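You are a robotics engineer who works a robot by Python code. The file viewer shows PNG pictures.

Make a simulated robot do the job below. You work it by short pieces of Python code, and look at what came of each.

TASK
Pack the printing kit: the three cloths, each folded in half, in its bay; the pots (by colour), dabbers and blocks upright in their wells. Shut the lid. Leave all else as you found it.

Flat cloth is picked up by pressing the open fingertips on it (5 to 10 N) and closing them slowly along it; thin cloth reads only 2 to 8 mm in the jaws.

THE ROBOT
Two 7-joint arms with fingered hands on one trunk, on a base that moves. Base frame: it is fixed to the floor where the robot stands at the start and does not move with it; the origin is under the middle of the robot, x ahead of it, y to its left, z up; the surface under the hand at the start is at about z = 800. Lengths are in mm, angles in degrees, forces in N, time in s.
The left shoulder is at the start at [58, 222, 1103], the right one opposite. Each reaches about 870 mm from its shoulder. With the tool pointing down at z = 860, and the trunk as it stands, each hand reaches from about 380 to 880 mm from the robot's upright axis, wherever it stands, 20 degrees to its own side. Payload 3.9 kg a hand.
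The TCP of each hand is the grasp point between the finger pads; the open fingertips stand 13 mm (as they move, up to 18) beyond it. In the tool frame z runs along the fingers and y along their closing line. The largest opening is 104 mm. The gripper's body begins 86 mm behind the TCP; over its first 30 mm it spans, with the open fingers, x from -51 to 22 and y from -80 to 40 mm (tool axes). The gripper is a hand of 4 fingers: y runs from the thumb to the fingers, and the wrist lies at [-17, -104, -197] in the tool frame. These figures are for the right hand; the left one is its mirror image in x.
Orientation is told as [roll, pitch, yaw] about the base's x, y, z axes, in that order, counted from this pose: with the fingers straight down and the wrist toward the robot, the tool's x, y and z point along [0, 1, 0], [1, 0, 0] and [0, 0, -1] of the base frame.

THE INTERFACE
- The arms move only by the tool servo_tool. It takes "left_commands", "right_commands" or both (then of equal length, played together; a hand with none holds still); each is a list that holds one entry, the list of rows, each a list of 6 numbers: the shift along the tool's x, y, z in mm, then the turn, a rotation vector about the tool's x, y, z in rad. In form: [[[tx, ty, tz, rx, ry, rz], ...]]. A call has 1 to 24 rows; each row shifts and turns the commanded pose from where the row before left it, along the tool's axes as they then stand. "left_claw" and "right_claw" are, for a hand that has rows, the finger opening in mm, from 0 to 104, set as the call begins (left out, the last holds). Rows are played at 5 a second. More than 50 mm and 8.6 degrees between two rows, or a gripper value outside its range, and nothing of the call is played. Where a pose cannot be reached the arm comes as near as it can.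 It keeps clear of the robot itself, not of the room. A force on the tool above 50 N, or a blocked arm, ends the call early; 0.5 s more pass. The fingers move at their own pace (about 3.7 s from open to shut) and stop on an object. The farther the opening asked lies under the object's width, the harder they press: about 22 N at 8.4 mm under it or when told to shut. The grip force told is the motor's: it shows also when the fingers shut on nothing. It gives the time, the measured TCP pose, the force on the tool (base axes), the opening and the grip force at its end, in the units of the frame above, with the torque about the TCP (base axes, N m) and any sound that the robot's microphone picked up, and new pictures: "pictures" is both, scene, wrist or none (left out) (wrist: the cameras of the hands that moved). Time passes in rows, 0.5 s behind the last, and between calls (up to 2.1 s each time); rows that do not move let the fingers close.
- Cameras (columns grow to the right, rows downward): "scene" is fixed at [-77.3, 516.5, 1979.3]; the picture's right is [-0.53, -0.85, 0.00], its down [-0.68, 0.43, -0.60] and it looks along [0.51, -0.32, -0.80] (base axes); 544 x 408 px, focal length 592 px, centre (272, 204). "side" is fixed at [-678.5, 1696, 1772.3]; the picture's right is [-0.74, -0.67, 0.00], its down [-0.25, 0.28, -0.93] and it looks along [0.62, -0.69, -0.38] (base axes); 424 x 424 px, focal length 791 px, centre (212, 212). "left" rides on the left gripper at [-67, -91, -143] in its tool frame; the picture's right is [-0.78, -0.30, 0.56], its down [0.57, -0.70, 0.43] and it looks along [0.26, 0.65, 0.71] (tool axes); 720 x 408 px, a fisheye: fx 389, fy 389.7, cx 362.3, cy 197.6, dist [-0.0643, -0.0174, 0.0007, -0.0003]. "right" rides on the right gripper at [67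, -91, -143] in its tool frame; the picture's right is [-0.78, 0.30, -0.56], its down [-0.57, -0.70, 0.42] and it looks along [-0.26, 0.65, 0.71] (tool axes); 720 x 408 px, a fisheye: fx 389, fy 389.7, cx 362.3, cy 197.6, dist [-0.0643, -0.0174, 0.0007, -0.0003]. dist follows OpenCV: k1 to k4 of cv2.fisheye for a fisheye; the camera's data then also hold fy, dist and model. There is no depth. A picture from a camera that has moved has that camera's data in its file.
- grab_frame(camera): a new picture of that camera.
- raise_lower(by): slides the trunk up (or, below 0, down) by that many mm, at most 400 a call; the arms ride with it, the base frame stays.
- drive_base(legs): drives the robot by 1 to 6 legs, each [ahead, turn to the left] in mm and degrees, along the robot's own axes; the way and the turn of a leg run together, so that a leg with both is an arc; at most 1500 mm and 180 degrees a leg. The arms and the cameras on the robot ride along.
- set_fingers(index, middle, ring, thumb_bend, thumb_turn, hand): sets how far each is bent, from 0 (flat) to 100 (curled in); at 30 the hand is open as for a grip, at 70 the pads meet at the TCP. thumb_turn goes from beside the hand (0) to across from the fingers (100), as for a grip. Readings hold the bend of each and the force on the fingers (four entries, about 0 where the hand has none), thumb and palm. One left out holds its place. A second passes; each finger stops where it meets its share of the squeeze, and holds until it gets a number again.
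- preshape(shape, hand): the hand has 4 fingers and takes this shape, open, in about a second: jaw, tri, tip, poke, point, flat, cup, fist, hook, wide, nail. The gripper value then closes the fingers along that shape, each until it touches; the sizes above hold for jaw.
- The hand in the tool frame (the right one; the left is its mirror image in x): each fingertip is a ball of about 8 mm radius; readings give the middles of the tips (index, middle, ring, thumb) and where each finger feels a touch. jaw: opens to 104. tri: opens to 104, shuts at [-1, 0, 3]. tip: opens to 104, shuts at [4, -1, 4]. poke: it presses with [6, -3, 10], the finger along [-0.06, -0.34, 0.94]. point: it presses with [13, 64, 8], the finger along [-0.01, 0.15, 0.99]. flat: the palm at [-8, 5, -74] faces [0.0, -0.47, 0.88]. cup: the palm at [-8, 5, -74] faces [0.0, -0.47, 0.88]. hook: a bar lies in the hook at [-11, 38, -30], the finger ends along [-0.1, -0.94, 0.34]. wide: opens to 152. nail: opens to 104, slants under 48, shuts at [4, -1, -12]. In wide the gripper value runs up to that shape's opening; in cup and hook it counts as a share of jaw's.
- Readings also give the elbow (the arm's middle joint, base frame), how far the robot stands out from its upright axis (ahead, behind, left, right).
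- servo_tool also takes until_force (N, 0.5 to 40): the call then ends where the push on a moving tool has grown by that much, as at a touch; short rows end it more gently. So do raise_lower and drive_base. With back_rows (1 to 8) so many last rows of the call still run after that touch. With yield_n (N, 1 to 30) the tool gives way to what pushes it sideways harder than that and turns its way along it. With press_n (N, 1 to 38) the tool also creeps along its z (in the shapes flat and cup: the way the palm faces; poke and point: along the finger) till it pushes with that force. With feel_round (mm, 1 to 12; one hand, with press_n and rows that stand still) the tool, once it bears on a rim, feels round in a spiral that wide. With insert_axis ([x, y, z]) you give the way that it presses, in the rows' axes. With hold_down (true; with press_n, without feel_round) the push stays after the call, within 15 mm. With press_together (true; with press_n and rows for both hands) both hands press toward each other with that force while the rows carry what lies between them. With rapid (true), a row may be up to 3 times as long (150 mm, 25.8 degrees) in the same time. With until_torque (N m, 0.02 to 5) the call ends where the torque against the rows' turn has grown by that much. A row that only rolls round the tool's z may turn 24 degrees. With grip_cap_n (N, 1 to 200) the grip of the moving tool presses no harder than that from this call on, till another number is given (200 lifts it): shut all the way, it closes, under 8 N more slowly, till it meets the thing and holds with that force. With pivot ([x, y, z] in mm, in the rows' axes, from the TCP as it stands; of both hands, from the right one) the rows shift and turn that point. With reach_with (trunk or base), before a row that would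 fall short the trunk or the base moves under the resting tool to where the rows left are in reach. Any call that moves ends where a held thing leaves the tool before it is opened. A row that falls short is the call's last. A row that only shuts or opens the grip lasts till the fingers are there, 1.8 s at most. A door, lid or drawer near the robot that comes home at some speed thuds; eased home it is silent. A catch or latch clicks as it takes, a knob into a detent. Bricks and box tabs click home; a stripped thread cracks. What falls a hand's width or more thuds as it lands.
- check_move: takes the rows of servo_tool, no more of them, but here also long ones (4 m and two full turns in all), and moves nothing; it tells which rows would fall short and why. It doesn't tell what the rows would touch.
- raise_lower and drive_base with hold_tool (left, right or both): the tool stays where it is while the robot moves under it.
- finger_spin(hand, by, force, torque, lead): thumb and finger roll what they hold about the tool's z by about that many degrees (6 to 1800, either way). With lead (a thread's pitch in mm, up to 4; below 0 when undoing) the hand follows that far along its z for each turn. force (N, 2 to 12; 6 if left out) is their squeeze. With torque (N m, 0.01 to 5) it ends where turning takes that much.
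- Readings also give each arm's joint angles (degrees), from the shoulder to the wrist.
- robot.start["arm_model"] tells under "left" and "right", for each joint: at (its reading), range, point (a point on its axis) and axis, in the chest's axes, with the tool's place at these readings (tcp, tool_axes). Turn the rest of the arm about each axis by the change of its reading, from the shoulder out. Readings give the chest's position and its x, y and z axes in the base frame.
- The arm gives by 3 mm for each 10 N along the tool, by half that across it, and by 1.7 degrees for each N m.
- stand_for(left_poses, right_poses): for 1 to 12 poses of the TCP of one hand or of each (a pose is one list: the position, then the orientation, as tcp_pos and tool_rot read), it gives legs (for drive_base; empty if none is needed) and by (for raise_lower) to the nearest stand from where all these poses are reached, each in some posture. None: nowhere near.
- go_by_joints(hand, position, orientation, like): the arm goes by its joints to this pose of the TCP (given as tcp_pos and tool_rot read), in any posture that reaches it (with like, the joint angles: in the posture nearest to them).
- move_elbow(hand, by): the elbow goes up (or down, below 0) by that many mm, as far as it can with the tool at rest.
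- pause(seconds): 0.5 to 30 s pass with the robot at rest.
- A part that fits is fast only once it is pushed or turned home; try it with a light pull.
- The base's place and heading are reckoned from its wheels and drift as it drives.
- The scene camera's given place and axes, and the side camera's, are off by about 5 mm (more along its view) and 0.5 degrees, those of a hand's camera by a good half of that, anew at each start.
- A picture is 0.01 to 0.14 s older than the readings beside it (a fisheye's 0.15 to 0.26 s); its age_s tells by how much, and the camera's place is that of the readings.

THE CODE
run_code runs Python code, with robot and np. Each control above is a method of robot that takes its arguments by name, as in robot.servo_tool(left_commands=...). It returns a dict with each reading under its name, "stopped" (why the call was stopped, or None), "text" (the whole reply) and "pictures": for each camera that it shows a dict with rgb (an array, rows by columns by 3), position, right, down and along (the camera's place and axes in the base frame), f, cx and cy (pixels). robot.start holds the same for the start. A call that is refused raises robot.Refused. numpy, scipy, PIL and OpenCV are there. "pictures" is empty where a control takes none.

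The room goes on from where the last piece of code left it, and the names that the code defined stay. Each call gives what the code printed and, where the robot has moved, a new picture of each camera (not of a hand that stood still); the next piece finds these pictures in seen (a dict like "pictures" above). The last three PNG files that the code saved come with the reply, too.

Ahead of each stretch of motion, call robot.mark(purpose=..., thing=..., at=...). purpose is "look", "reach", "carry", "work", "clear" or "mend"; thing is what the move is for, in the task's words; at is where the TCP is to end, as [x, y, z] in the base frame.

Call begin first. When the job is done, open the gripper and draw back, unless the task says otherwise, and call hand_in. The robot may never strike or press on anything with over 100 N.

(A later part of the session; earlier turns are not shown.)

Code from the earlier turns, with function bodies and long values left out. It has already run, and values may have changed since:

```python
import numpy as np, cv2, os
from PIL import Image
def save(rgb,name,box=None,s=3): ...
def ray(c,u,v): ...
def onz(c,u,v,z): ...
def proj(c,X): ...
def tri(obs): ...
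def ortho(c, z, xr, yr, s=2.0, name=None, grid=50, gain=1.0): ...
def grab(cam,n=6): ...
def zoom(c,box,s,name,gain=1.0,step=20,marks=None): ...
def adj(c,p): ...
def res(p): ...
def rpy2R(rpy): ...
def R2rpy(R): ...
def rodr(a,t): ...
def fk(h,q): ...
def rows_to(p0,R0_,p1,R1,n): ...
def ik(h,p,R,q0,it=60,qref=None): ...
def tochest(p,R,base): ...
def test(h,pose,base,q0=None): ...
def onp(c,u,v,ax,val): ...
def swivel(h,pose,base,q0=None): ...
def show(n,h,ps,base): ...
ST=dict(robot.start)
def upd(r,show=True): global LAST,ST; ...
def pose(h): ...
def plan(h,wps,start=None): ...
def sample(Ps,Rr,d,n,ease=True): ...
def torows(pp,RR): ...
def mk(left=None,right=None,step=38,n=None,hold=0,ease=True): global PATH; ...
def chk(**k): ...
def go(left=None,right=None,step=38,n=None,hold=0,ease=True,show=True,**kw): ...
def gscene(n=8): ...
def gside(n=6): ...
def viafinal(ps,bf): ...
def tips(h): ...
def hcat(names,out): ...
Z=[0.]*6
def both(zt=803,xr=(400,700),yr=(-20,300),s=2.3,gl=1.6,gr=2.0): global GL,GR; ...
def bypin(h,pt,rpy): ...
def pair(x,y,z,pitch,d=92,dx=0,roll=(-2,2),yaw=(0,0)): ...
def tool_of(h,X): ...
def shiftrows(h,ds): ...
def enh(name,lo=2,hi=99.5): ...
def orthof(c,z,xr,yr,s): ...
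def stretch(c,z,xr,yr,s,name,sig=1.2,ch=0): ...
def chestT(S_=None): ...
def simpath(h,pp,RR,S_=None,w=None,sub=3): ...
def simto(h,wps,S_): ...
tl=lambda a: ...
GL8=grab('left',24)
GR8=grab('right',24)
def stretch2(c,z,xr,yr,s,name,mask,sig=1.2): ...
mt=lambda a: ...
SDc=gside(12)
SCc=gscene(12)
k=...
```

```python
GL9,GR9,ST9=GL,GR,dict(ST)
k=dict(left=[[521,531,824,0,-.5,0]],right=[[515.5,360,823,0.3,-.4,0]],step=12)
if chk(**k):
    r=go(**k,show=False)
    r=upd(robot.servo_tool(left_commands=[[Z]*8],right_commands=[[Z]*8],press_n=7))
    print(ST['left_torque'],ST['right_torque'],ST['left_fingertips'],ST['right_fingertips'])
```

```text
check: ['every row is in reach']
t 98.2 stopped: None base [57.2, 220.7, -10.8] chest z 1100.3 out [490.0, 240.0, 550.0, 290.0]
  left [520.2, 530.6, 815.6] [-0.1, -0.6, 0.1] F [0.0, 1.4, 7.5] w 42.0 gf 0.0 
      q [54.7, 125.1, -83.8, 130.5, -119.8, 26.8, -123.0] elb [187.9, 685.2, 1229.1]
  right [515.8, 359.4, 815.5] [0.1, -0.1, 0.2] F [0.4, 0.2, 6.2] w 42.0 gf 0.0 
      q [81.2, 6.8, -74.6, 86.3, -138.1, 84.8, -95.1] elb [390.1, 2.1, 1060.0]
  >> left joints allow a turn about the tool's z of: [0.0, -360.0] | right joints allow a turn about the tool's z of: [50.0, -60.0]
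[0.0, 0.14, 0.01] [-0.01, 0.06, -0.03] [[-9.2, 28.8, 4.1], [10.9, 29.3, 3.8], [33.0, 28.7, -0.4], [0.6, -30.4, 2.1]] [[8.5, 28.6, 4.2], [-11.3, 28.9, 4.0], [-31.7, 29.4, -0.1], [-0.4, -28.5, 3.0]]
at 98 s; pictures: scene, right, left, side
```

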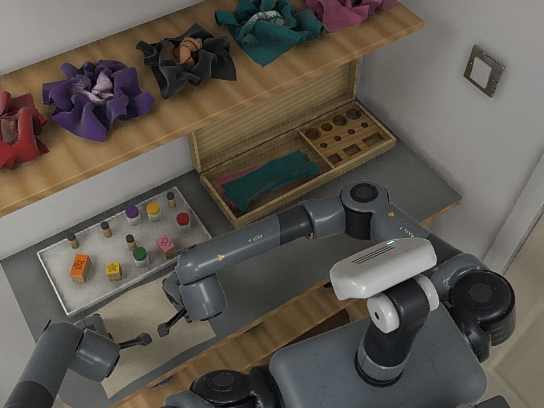

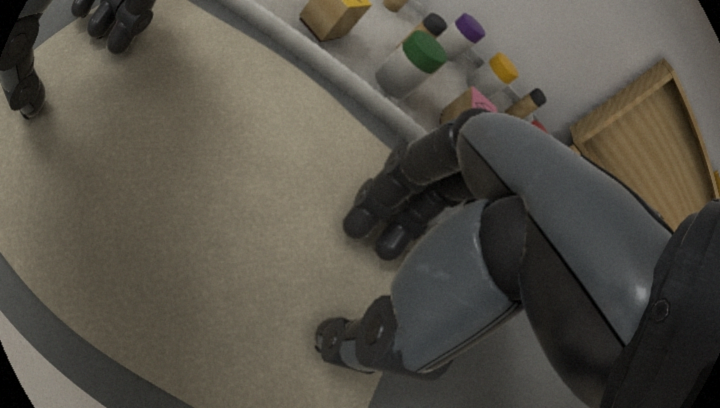

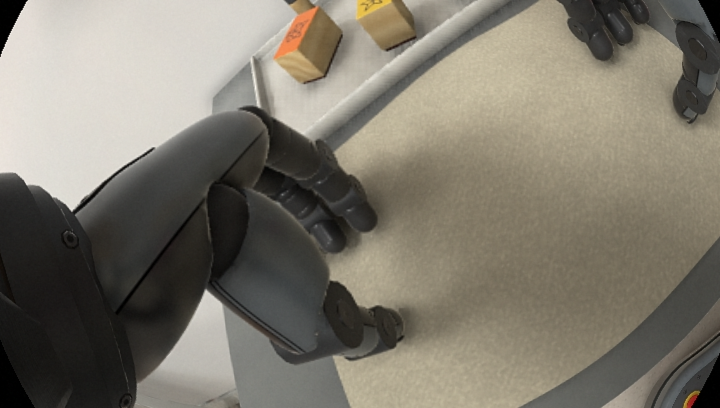

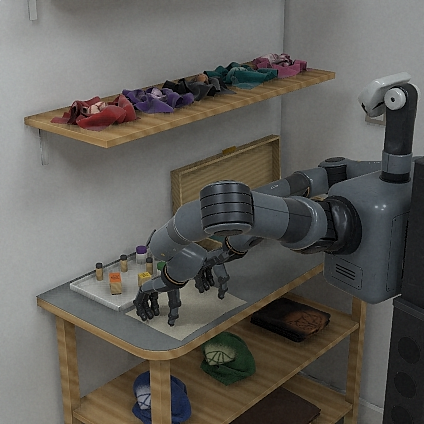

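```python
robot.mark(purpose='work',thing='cream cloth',at=[518,445,815])
r=upd(robot.servo_tool(left_commands=[[tl(.15)]+[Z]*9],right_commands=[[Z]*10],left_claw=0,right_claw=0,press_n=7))
print(ST['left_fingertips'],ST['right_fingertips'],ST['left_finger forces'],ST['right_finger forces'])
both(zt=803,xr=(400,700),yr=(290,610),s=2.3,gl=1.2,gr=1.5)
```

```text
t 100.7 stopped: None base [57.2, 220.7, -10.8] chest z 1100.3 out [470.0, 240.0, 550.0, 290.0]
  left [519.7, 529.9, 815.0] [-0.1, -0.1, 0.0] F [-1.3, 0.1, 5.2] w 0.8 gf 22.2 
      q [54.4, 124.8, -83.5, 130.3, -118.9, 27.1, -123.8] elb [190.0, 685.1, 1228.0]
  right [514.0, 360.3, 816.5] [0.1, 0.0, 0.3] F [-2.5, 1.0, 6.1] w 0.0 gf 21.7 
      q [81.4, 6.7, -74.6, 86.5, -138.0, 84.9, -95.1] elb [390.9, 2.9, 1061.0]
  >> left joints allow a turn about the tool's z of: [0.0, -360.0] | right joints allow a turn about the tool's z of: [50.0, -60.0]
[[-7.8, 9.8, 2.5], [11.0, 3.6, 2.8], [30.9, 3.5, 1.4], [-0.8, -3.0, 2.2]] [[6.4, 3.6, 4.1], [-10.8, 1.0, 5.3], [-28.9, 0.6, 0.7], [-0.9, -11.2, 4.2]] [0.1, 0.0, 0.1, 0.1, 0.0, 0.1] [0.0, 0.1, 0.0, 0.0, 1.9, 0.1]
at 101 s; pictures: scene, right, left, side, a.png, b.png, c.png
```

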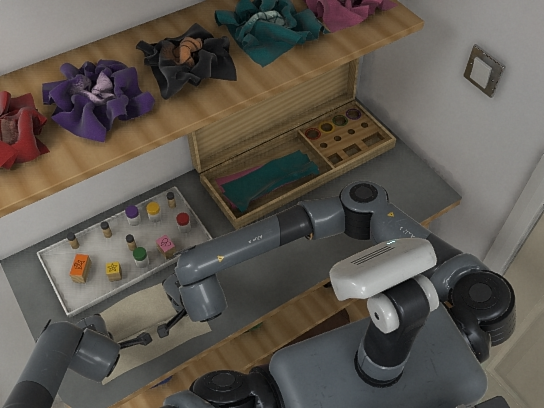

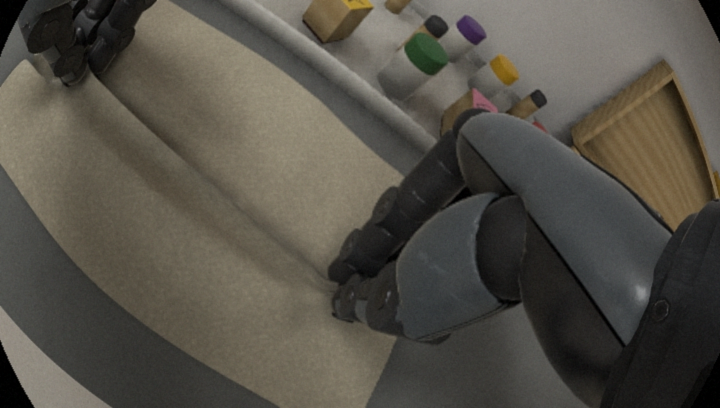

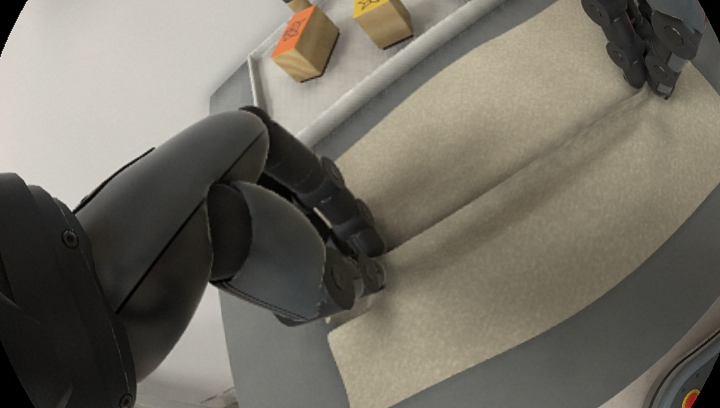

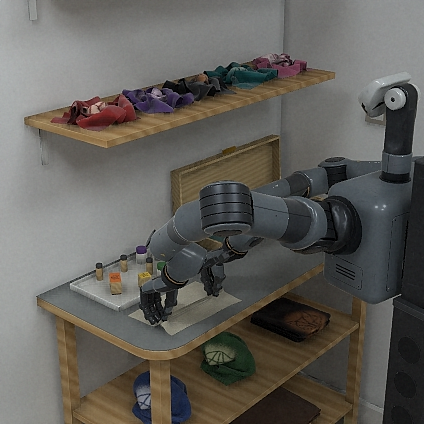

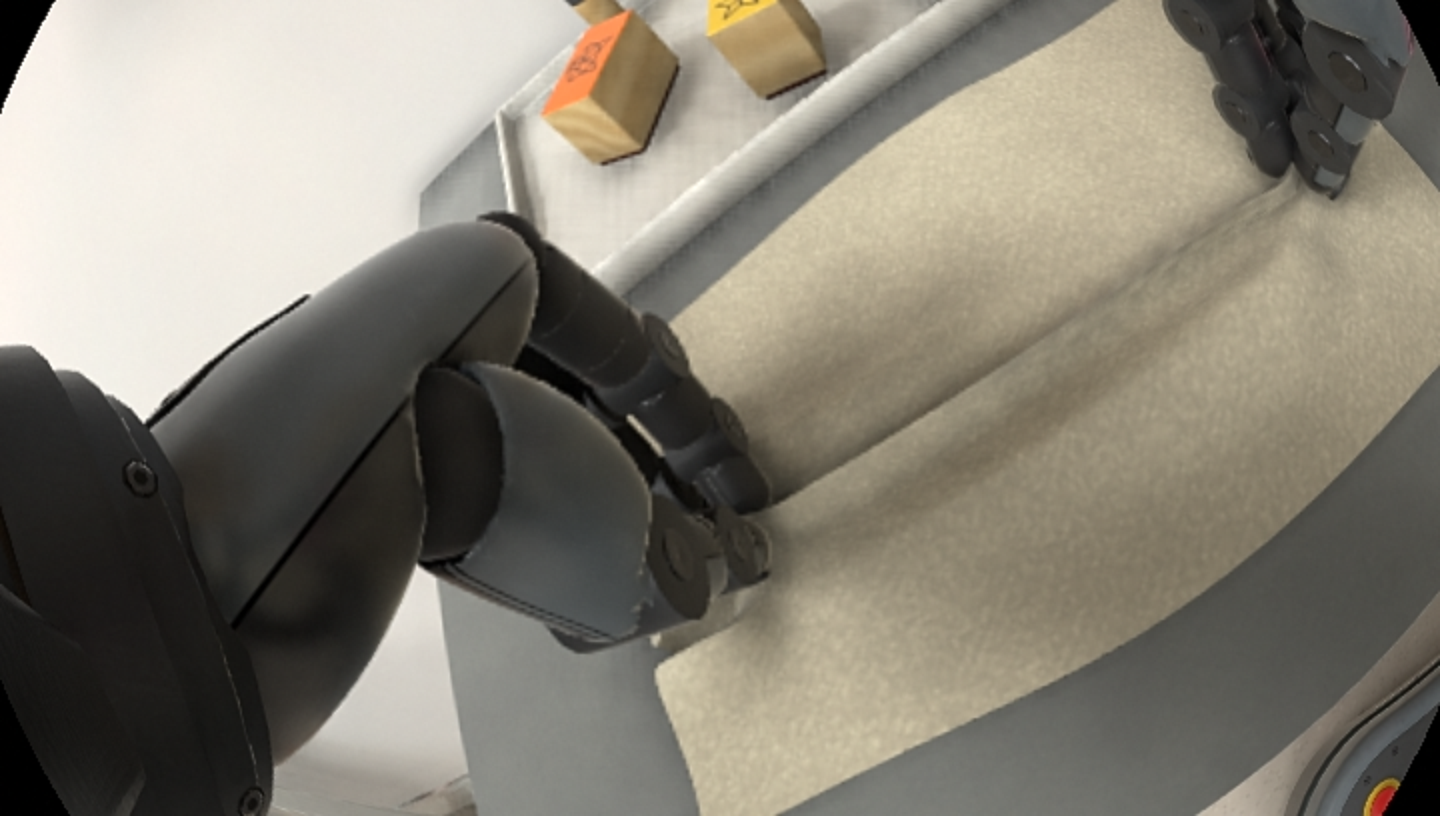

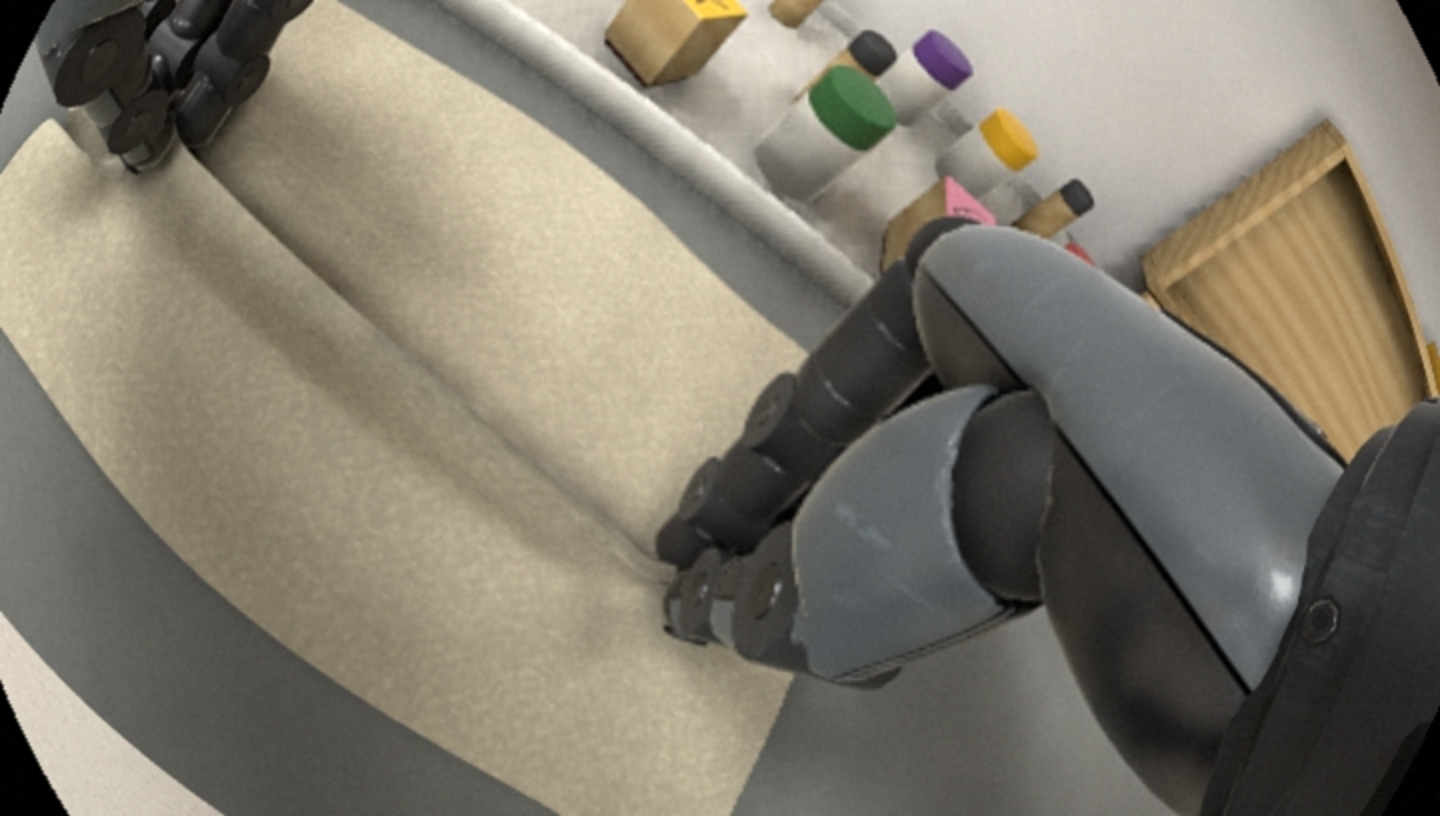

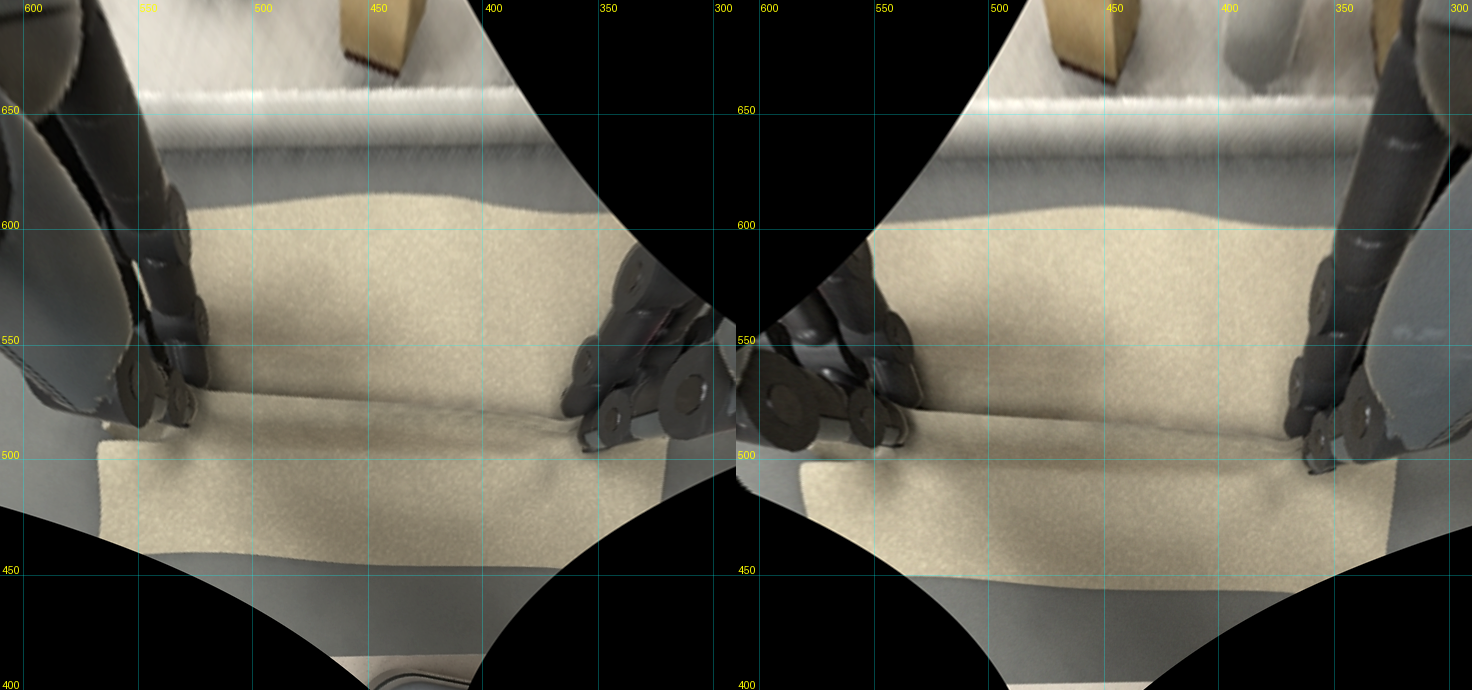

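```python
robot.mark(purpose='carry',thing='cream cloth',at=[780,0,835])
k=dict(left=[[520,530,855,-.5,-.5,0]],right=[[515,360,856,.5,-.3,0]],step=7)
if chk(**k):
    r=go(**k); print(ST['left_fingertips'],ST['right_fingertips']); both(zt=803,xr=(400,700),yr=(290,610),s=2.3,gl=1.2,gr=1.5)
    SDc=gside(8); zoom(SDc,(110,250,260,350),9,'b.png',1.3,10)
```

```text
check: ['every row is in reach']
t 103.1 stopped: None base [57.2, 220.7, -10.8] chest z 1100.5 out [470.0, 240.0, 540.0, 290.0]
  left [519.6, 529.5, 852.5] [-0.6, -0.2, -0.1] F [-0.1, -2.7, 0.1] w 0.1 gf 21.9 
      q [54.1, 130.9, -79.9, 131.5, -105.2, 26.5, -135.5] elb [164.0, 676.9, 1244.0]
  right [516.8, 359.9, 853.3] [0.5, -0.4, 0.2] F [0.0, 2.7, -0.1] w 0.0 gf 22.0 
      q [84.4, 8.4, -71.6, 88.3, -135.1, 87.2, -95.9] elb [394.2, -0.9, 1078.9]
  >> left joints allow a turn about the tool's z of: [0.0, -360.0] | right joints allow a turn about the tool's z of: [50.0, -60.0]
[[-7.3, 10.5, 2.9], [11.0, 3.6, 2.8], [30.9, 3.5, 1.4], [-1.7, -2.6, 1.0]] [[7.0, 2.2, 4.2], [-11.2, 2.2, 3.6], [-28.9, 0.6, 0.7], [-2.3, -9.2, 2.8]]
at 103 s; pictures: scene, right, left, side, a.png, c.png, b.png
```

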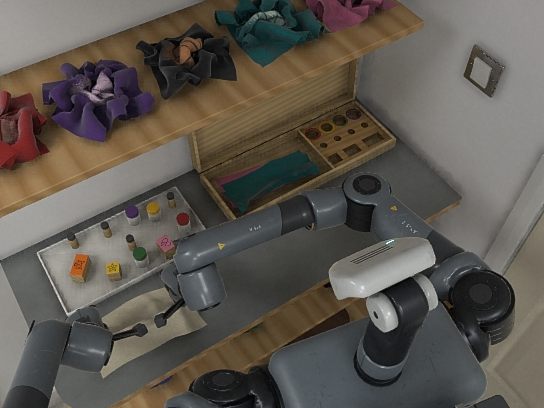

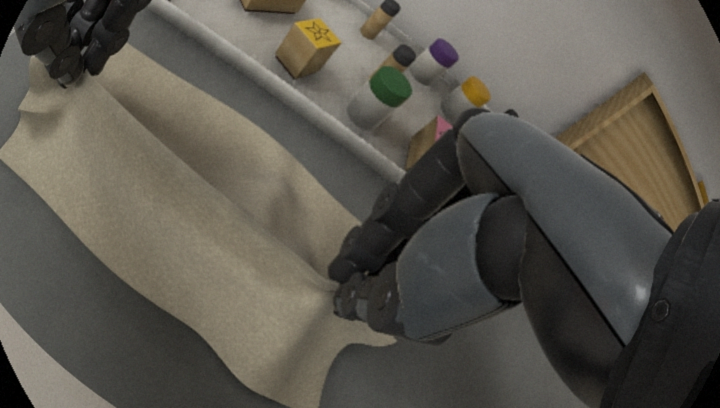

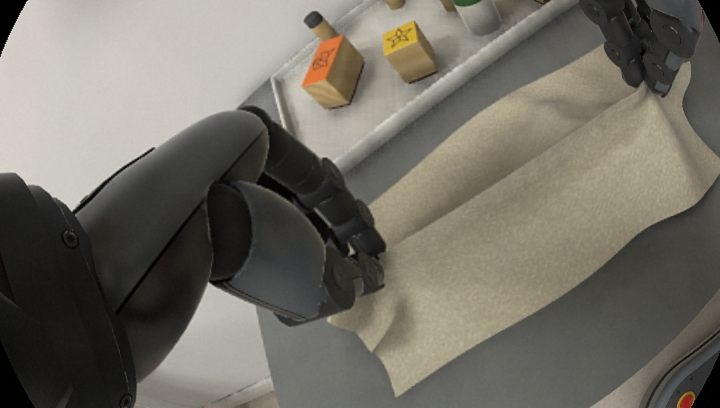

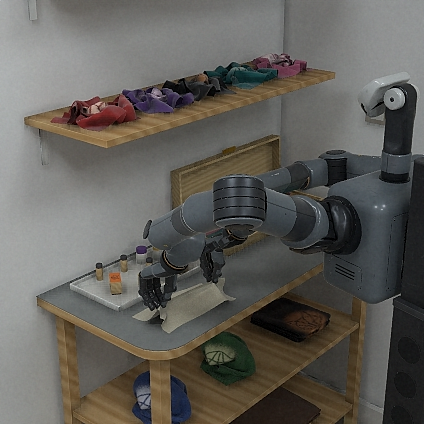

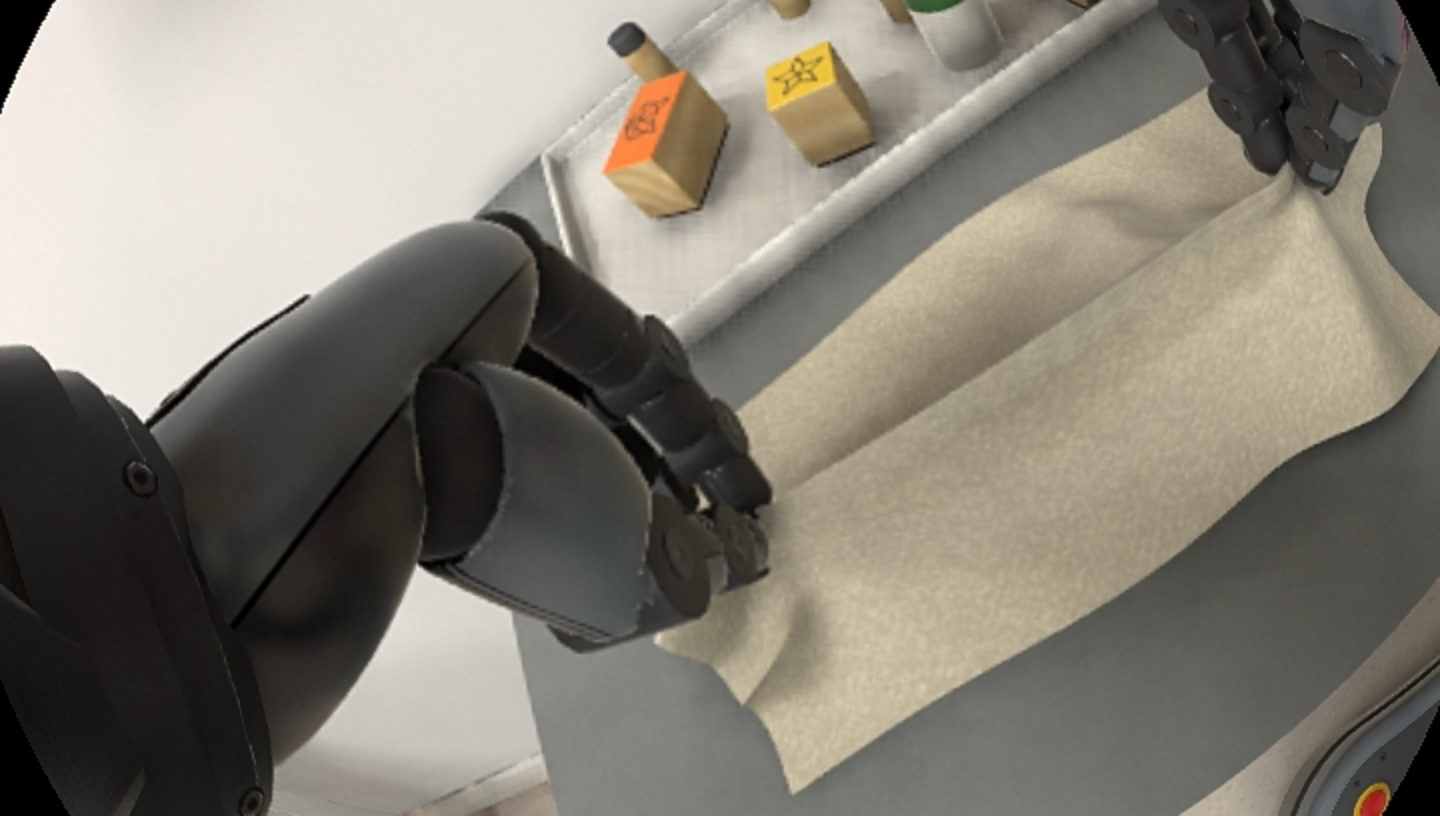

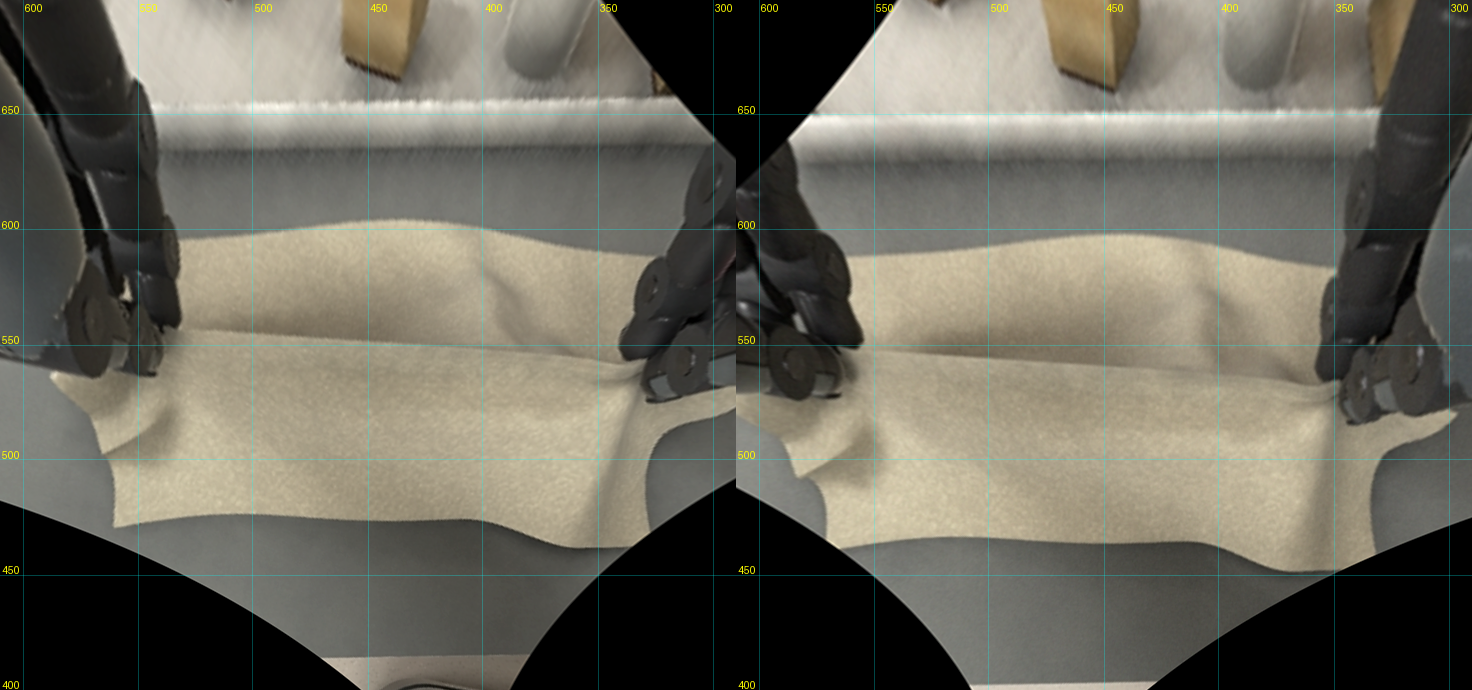

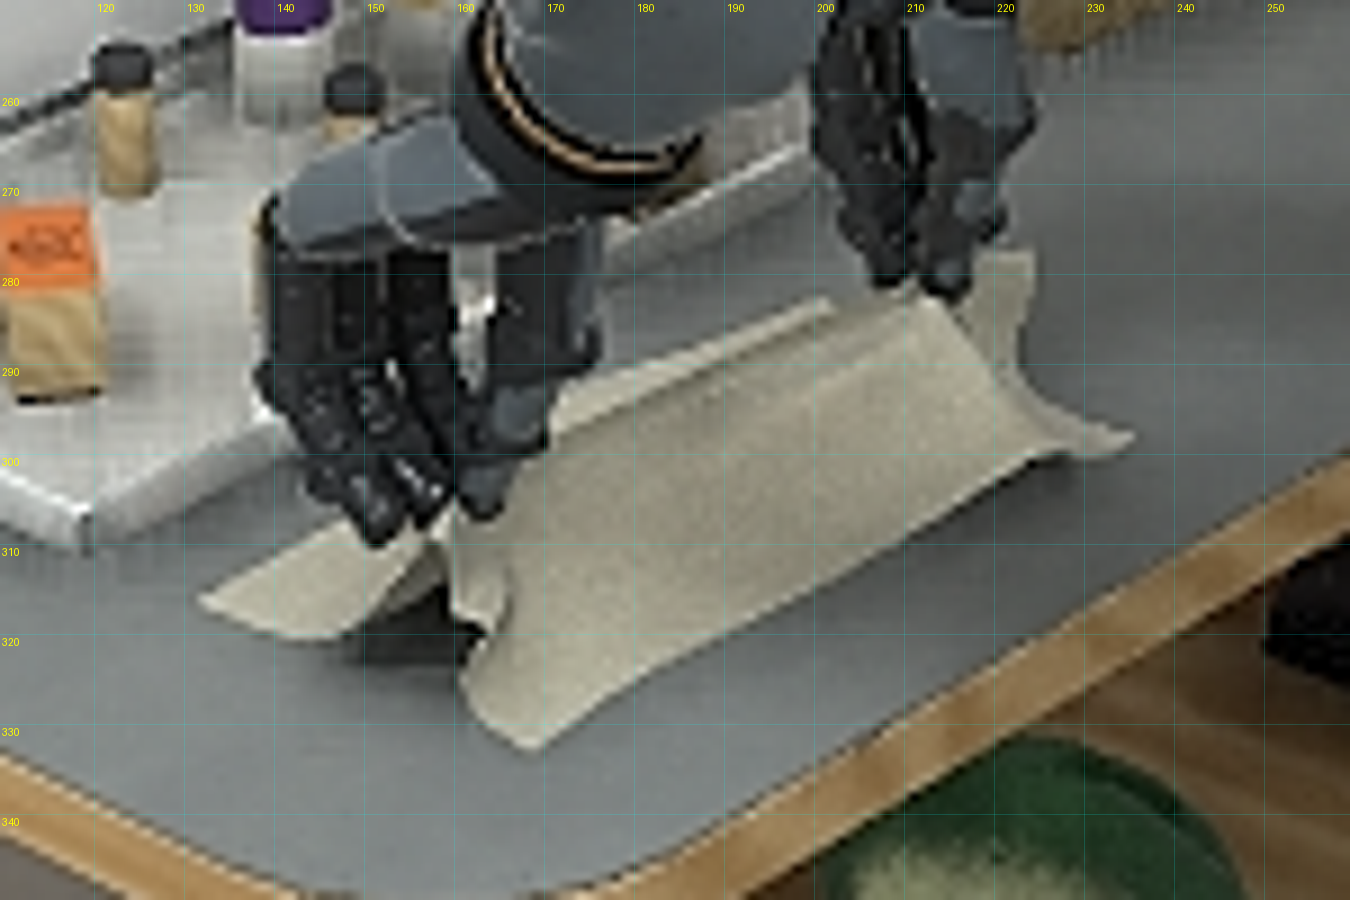

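```python
PIN={'left':np.array([3,3,4.]),'right':np.array([-2,-4,4.])}
for h in PIN:
    p_,R=pose(h); print(h,p_+R@PIN[h])
kw=dict(d=87,roll=(-2.5,2))
W1=[pair(525,435,900,-3,dx=3,d=87,roll=(-1,1)),pair(555,370,950,-8,**kw),pair(600,200,962,-12,**kw),pair(660,50,964,-14,dx=-1,**kw),pair(710,4,960,-14,dx=-1.5,**kw)]
W2=[pair(712,4,936,-13,dx=-1.5,**kw),pair(728,4,915,-12,dx=-1.5,**kw),pair(752,4,888,-10,dx=-1.5,**kw),pair(776,4,862,-9,dx=-1.5,**kw),pair(791,4,846,-8,dx=-1.5,**kw)]
k=dict(left=[w[0] for w in W1+W2],right=[w[1] for w in W1+W2],step=40)
chk(**k)
for h in('left','right'):
    o=simpath(h,*PATH[h])
    for x in o[::2]+o[-1:]: print(h,x[0].round(0),'e%.0f'%x[1],'elb',x[3][3].round(0),'wend',x[4].round(0),'wr',x[3][5].round(0))
```

```text
left [522.6 532.5 848.5]
right [512.8 357.9 849.3]
check: ['every row is in reach']
left [  55.  133.  -79.  132. -102.   27. -138.] e0 elb [ 155.  673. 1249.] wend [ 445.  594. 1087.] wr [ 413.  548. 1062.]
left [  59.  137.  -73.  135.  -95.   31. -140.] e0 elb [ 133.  667. 1254.] wend [ 441.  575. 1136.] wr [ 411.  527. 1111.]
left [  63.  127.  -63.  137. -104.   43. -123.] e0 elb [ 177.  681. 1238.] wend [ 460.  502. 1169.] wr [ 424.  467. 1134.]
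left [  66.  108.  -56.  136. -114.   60. -109.] e0 elb [ 266.  684. 1204.] wend [ 477.  416. 1178.] wr [ 437.  395. 1136.]
left [  70.   86.  -56.  130. -123.   76. -102.] e0 elb [ 359.  648. 1165.] wend [ 491.  333. 1180.] wr [ 451.  319. 1135.]
left [  75.   68.  -59.  121. -130.   84.  -99.] e0 elb [ 425.  585. 1142.] wend [ 511.  256. 1180.] wr [ 471.  245. 1134.]
left [  80.   53.  -62.  108. -135.   87.  -99.] e0 elb [ 461.  517. 1133.] wend [ 536.  186. 1179.] wr [ 498.  175. 1132.]
left [  83.   40.  -64.   88. -138.   82. -104.] e0 elb [ 477.  452. 1126.] wend [ 590.  132. 1175.] wr [ 552.  116. 1129.]
left [  80.   36.  -65.   79. -139.   75. -106.] e0 elb [ 478.  438. 1101.] wend [ 631.  133. 1123.] wr [ 591.  114. 1079.]
left [  78.   30.  -66.   63. -139.   66. -113.] e0 elb [ 477.  412. 1079.] wend [ 684.  139. 1076.] wr [ 644.  114. 1037.]
left [  77.   28.  -66.   59. -139.   64. -115.] e0 elb [ 476.  404. 1075.] wend [ 695.  141. 1067.] wr [ 655.  114. 1029.]
right [  85.    9.  -71.   89. -135.   88.  -96.] e0 elb [ 395.   -3. 1086.] wend [ 459.  333. 1100.] wr [ 410.  340. 1062.]
right [  88.   15.  -66.   94. -133.   90.  -98.] e0 elb [ 396.  -28. 1113.] wend [ 460.  306. 1152.] wr [ 415.  315. 1112.]
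right [  87.   28.  -64.  102. -132.   87. -102.] e0 elb [ 385.  -92. 1125.] wend [ 473.  235. 1177.] wr [ 431.  249. 1135.]
right [  83.   41.  -62.  108. -131.   82. -107.] e0 elb [ 357. -156. 1126.] wend [ 484.  157. 1180.] wr [ 444.  176. 1138.]
right [  78.   54.  -60.  112. -128.   74. -114.] e0 elb [ 315. -212. 1127.] wend [ 495.   74. 1179.] wr [ 458.  100. 1137.]
right [  74.   65.  -58.  110. -124.   65. -123.] e0 elb [ 273. -248. 1129.] wend [ 512.   -8. 1174.] wr [ 479.   26. 1136.]
right [  70.   71.  -57.  103. -118.   55. -134.] e0 elb [ 245. -265. 1130.] wend [ 535.  -87. 1167.] wr [ 506.  -44. 1134.]
right [  69.   67.  -58.   87. -111.   48. -150.] e0 elb [ 257. -259. 1120.] wend [ 582. -156. 1153.] wr [ 562. -103. 1131.]
right [  68.   59.  -61.   75. -111.   45. -155.] e0 elb [ 286. -238. 1094.] wend [ 619. -161. 1099.] wr [ 601. -105. 1081.]
right [  69.   47.  -62.   56. -107.   42. -166.] e0 elb [ 325. -195. 1069.] wend [ 665. -165. 1047.] wr [ 654. -105. 1038.]
right [  69.   44.  -61.   51. -106.   42. -169.] e0 elb [ 333. -183. 1064.] wend [ 674. -165. 1037.] wr [ 665. -105. 1030.]
at 103 s; pictures: scene, side
```

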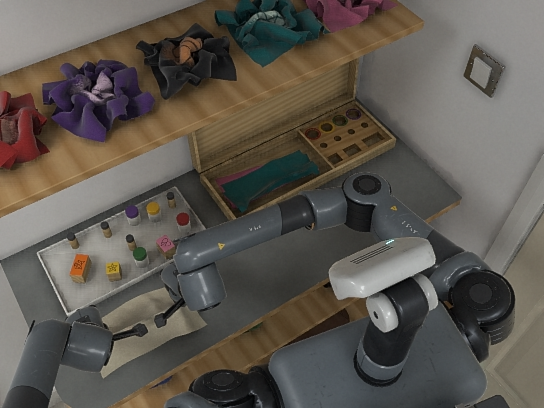

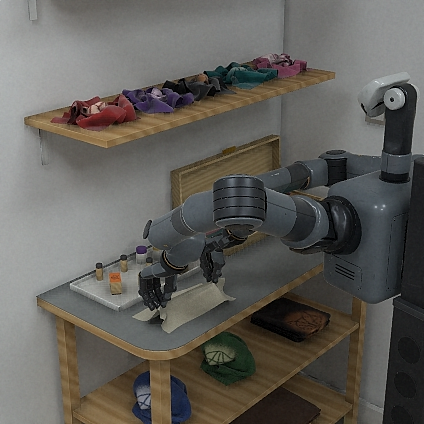

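```python
kw=dict(d=87.5,roll=(-2.5,2))
W1=[pair(525,435,900,-4,dx=3,d=87,roll=(-1,1)),pair(555,370,950,-11,d=87,roll=(-2,1.5)),pair(600,200,962,-18,**kw),pair(660,50,963,-21,dx=-1,**kw),pair(708,4,958,-21,dx=-1.5,**kw)]
k=dict(left=[w[0] for w in W1],right=[w[1] for w in W1],step=27)
if chk(**k):
    r=go(**k); print(ST['left_fingertips'],ST['right_fingertips']); both(zt=826,xr=(600,850),yr=(-190,190),s=2.0,gl=1.4,gr=1.8)
```

```text
check: ['every row is in reach']
t 108.0 stopped: None base [57.2, 220.7, -10.8] chest z 1098.9 out [730.0, 240.0, 370.0, 520.0]
  left [702.8, 88.3, 961.9] [-2.6, -21.3, 0.4] F [-0.1, -2.4, -0.3] w 0.0 gf 22.0 
      q [83.2, 40.1, -65.7, 92.6, -146.1, 82.8, -98.5] elb [476.9, 453.0, 1123.0]
  right [709.9, -83.8, 962.5] [2.3, -21.0, -0.2] F [0.0, 2.7, -0.3] w 0.0 gf 21.7 
      q [70.8, 72.2, -63.4, 92.1, -116.9, 39.2, -140.9] elb [239.9, -268.0, 1130.9]
  >> left joints allow a turn about the tool's z of: [60.0, -120.0] | right joints allow a turn about the tool's z of: [170.0, -10.0]
[[-7.3, 10.5, 2.9], [11.0, 3.6, 2.8], [30.9, 3.5, 1.4], [-0.6, -2.5, 0.8]] [[7.2, 0.6, 4.0], [-10.8, 0.9, 4.1], [-28.9, 0.6, 0.7], [-2.3, -9.2, 2.8]]
at 109 s; pictures: scene, right, left, side, a.png, b.png, c.png
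```

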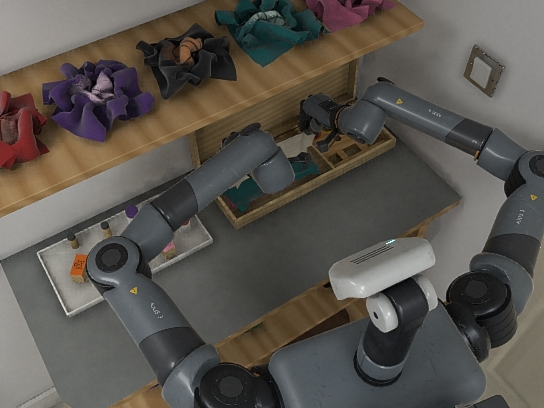

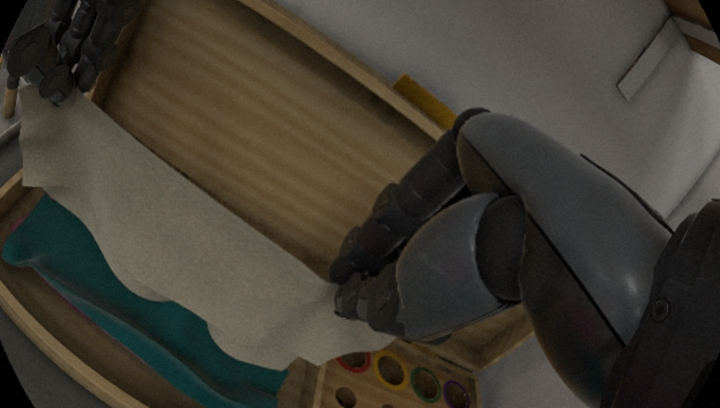

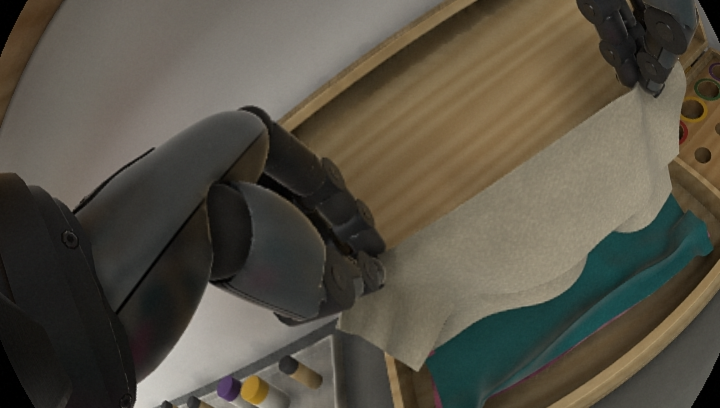

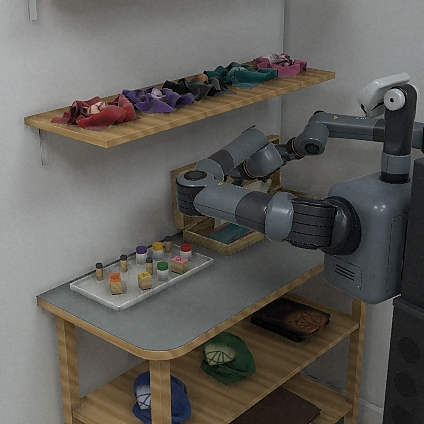

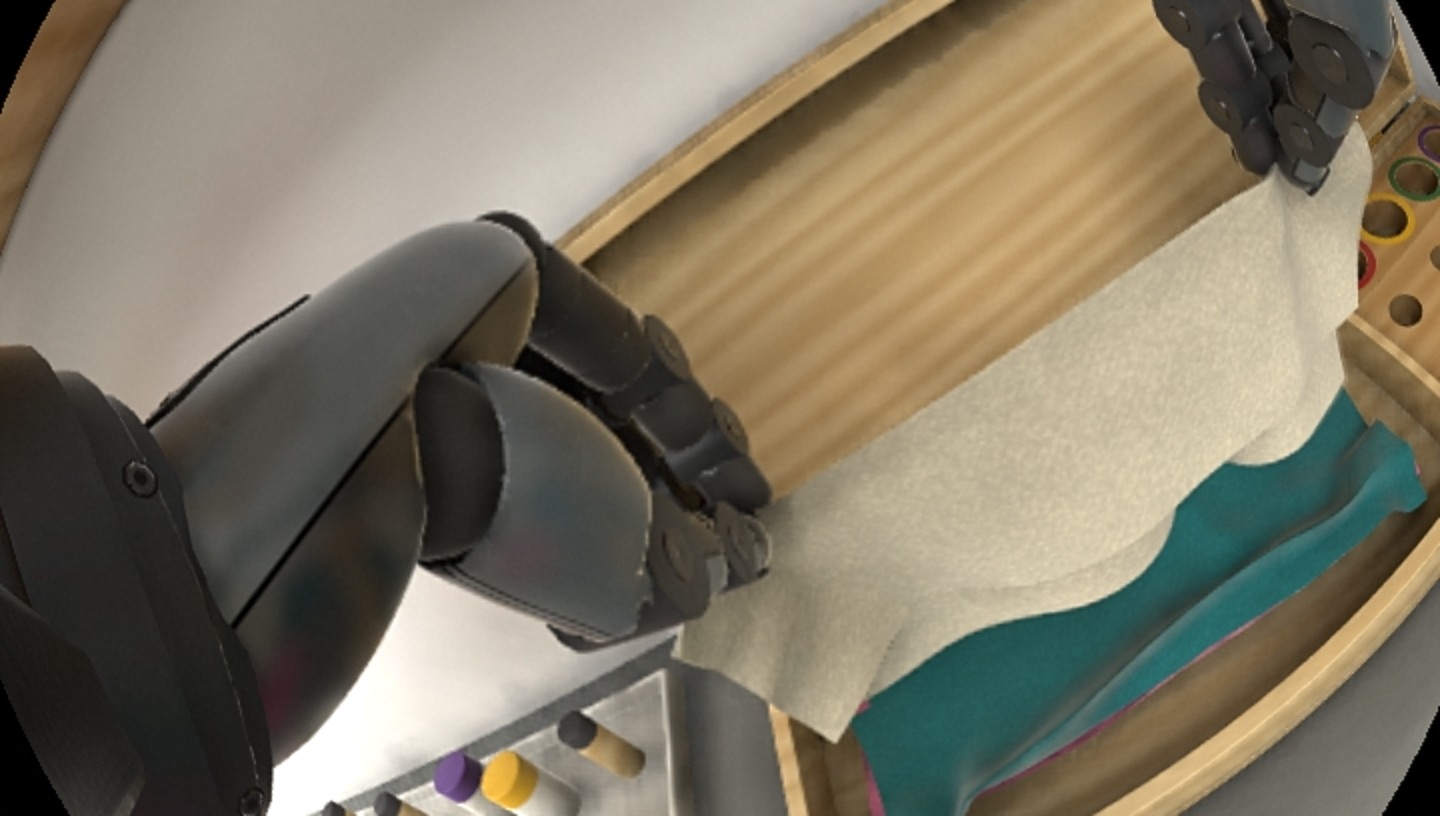

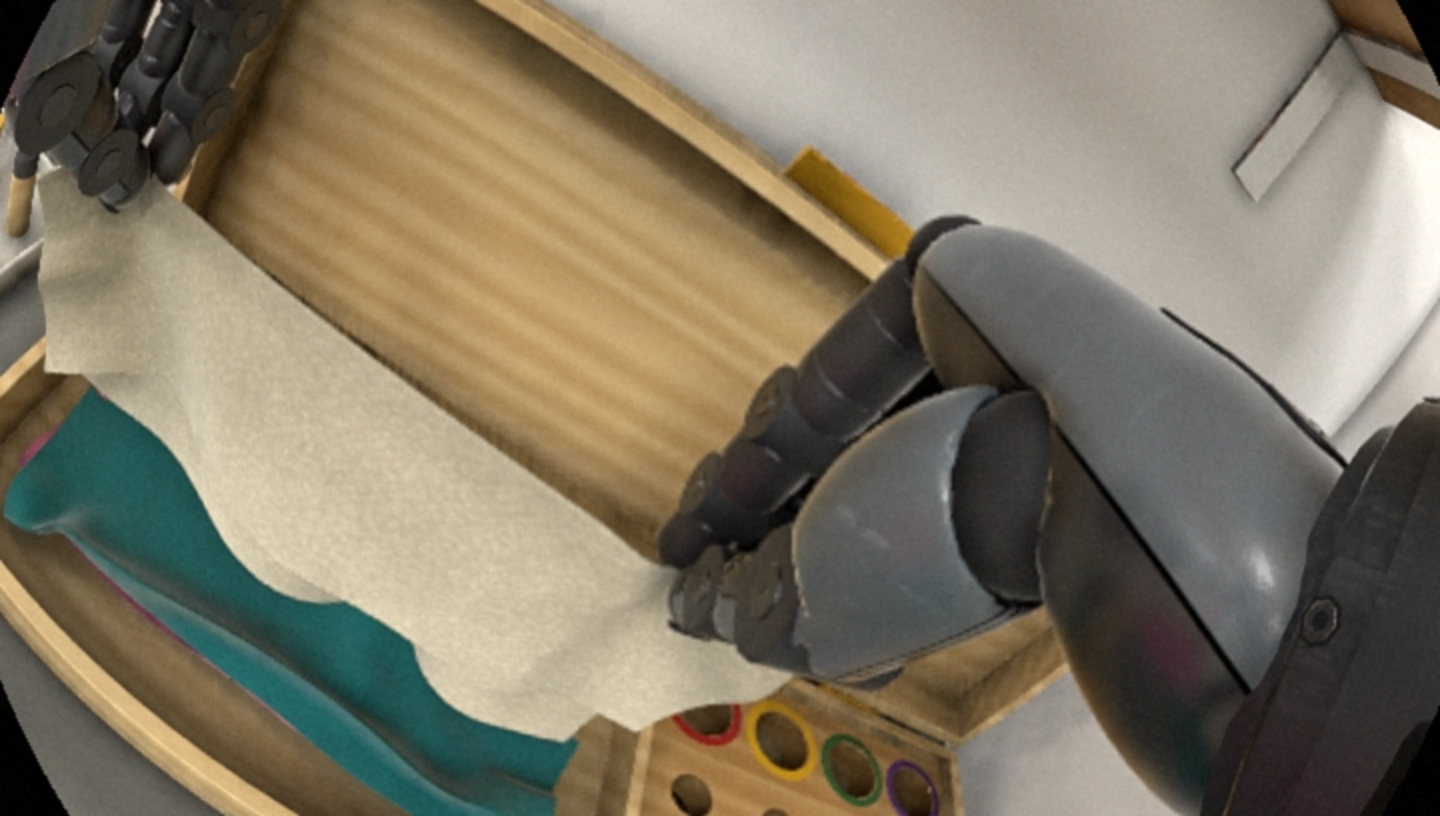

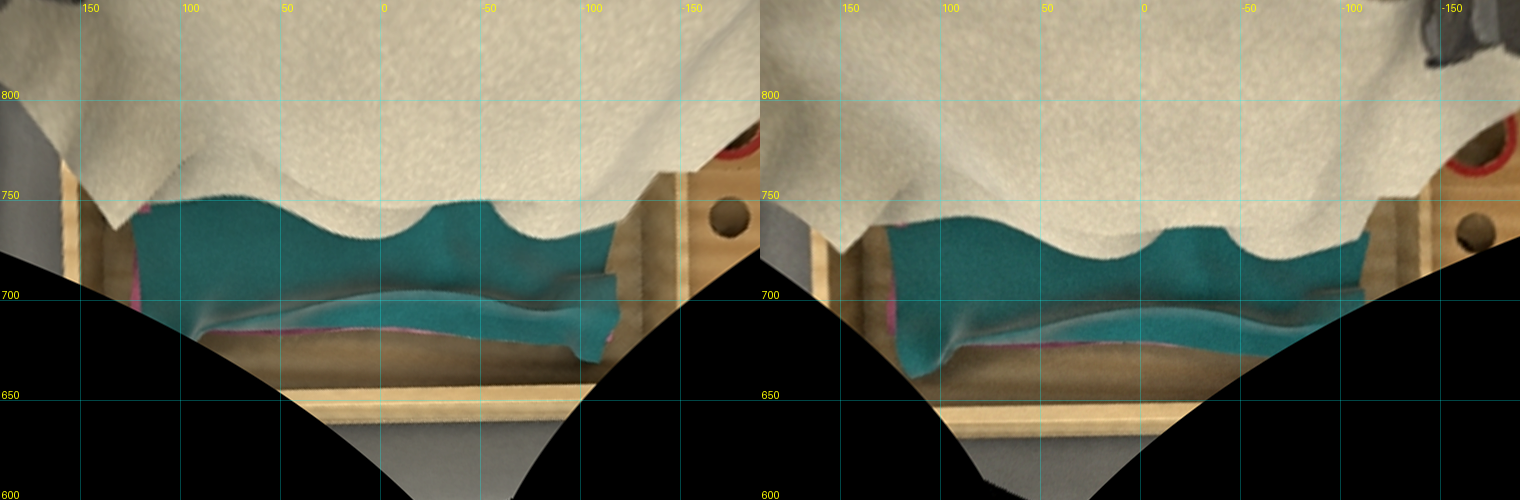

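```python
robot.mark(purpose='work',thing='cream cloth',at=[791,4,846])
kw=dict(d=87,roll=(-2.5,2))
W2=[pair(709,4,936,-18,dx=-1.5,**kw),pair(726,4,915,-15,dx=-1.5,yaw=(0,-1),**kw),pair(751,4,888,-12,dx=-1.5,yaw=(0,-2),**kw),pair(775,4,862,-10,dx=-1.5,yaw=(0,-3),**kw),pair(790,4,845,-9,dx=-1.5,yaw=(0,-3),**kw)]
k=dict(left=[w[0] for w in W2],right=[w[1] for w in W2],step=10)
if chk(**k):
    r=go(**k); both(zt=830,xr=(600,850),yr=(-190,190),s=2.0,gl=1.5,gr=1.9)
```

```text
check: ['every row is in reach']
t 112.6 stopped: None base [57.2, 220.7, -10.8] chest z 1098.9 out [820.0, 240.0, 330.0, 420.0]
  left [784.9, 88.4, 848.3] [-2.2, -8.8, -0.5] F [0.1, -2.5, -0.1] w 0.0 gf 21.9 
      q [77.7, 28.5, -66.8, 59.7, -138.7, 63.8, -114.0] elb [475.9, 406.0, 1074.9]
  right [794.5, -81.3, 849.7] [1.6, -9.2, -3.2] F [-0.1, 2.6, 0.0] w 0.0 gf 22.0 
      q [71.6, 45.6, -67.6, 54.1, -108.6, 39.8, -158.8] elb [332.0, -188.0, 1075.8]
  >> left joints allow a turn about the tool's z of: [40.0, -50.0] | right joints allow a turn about the tool's z of: [80.0, 0.0]
at 113 s; pictures: scene, right, left, side, a.png, b.png, c.png
```

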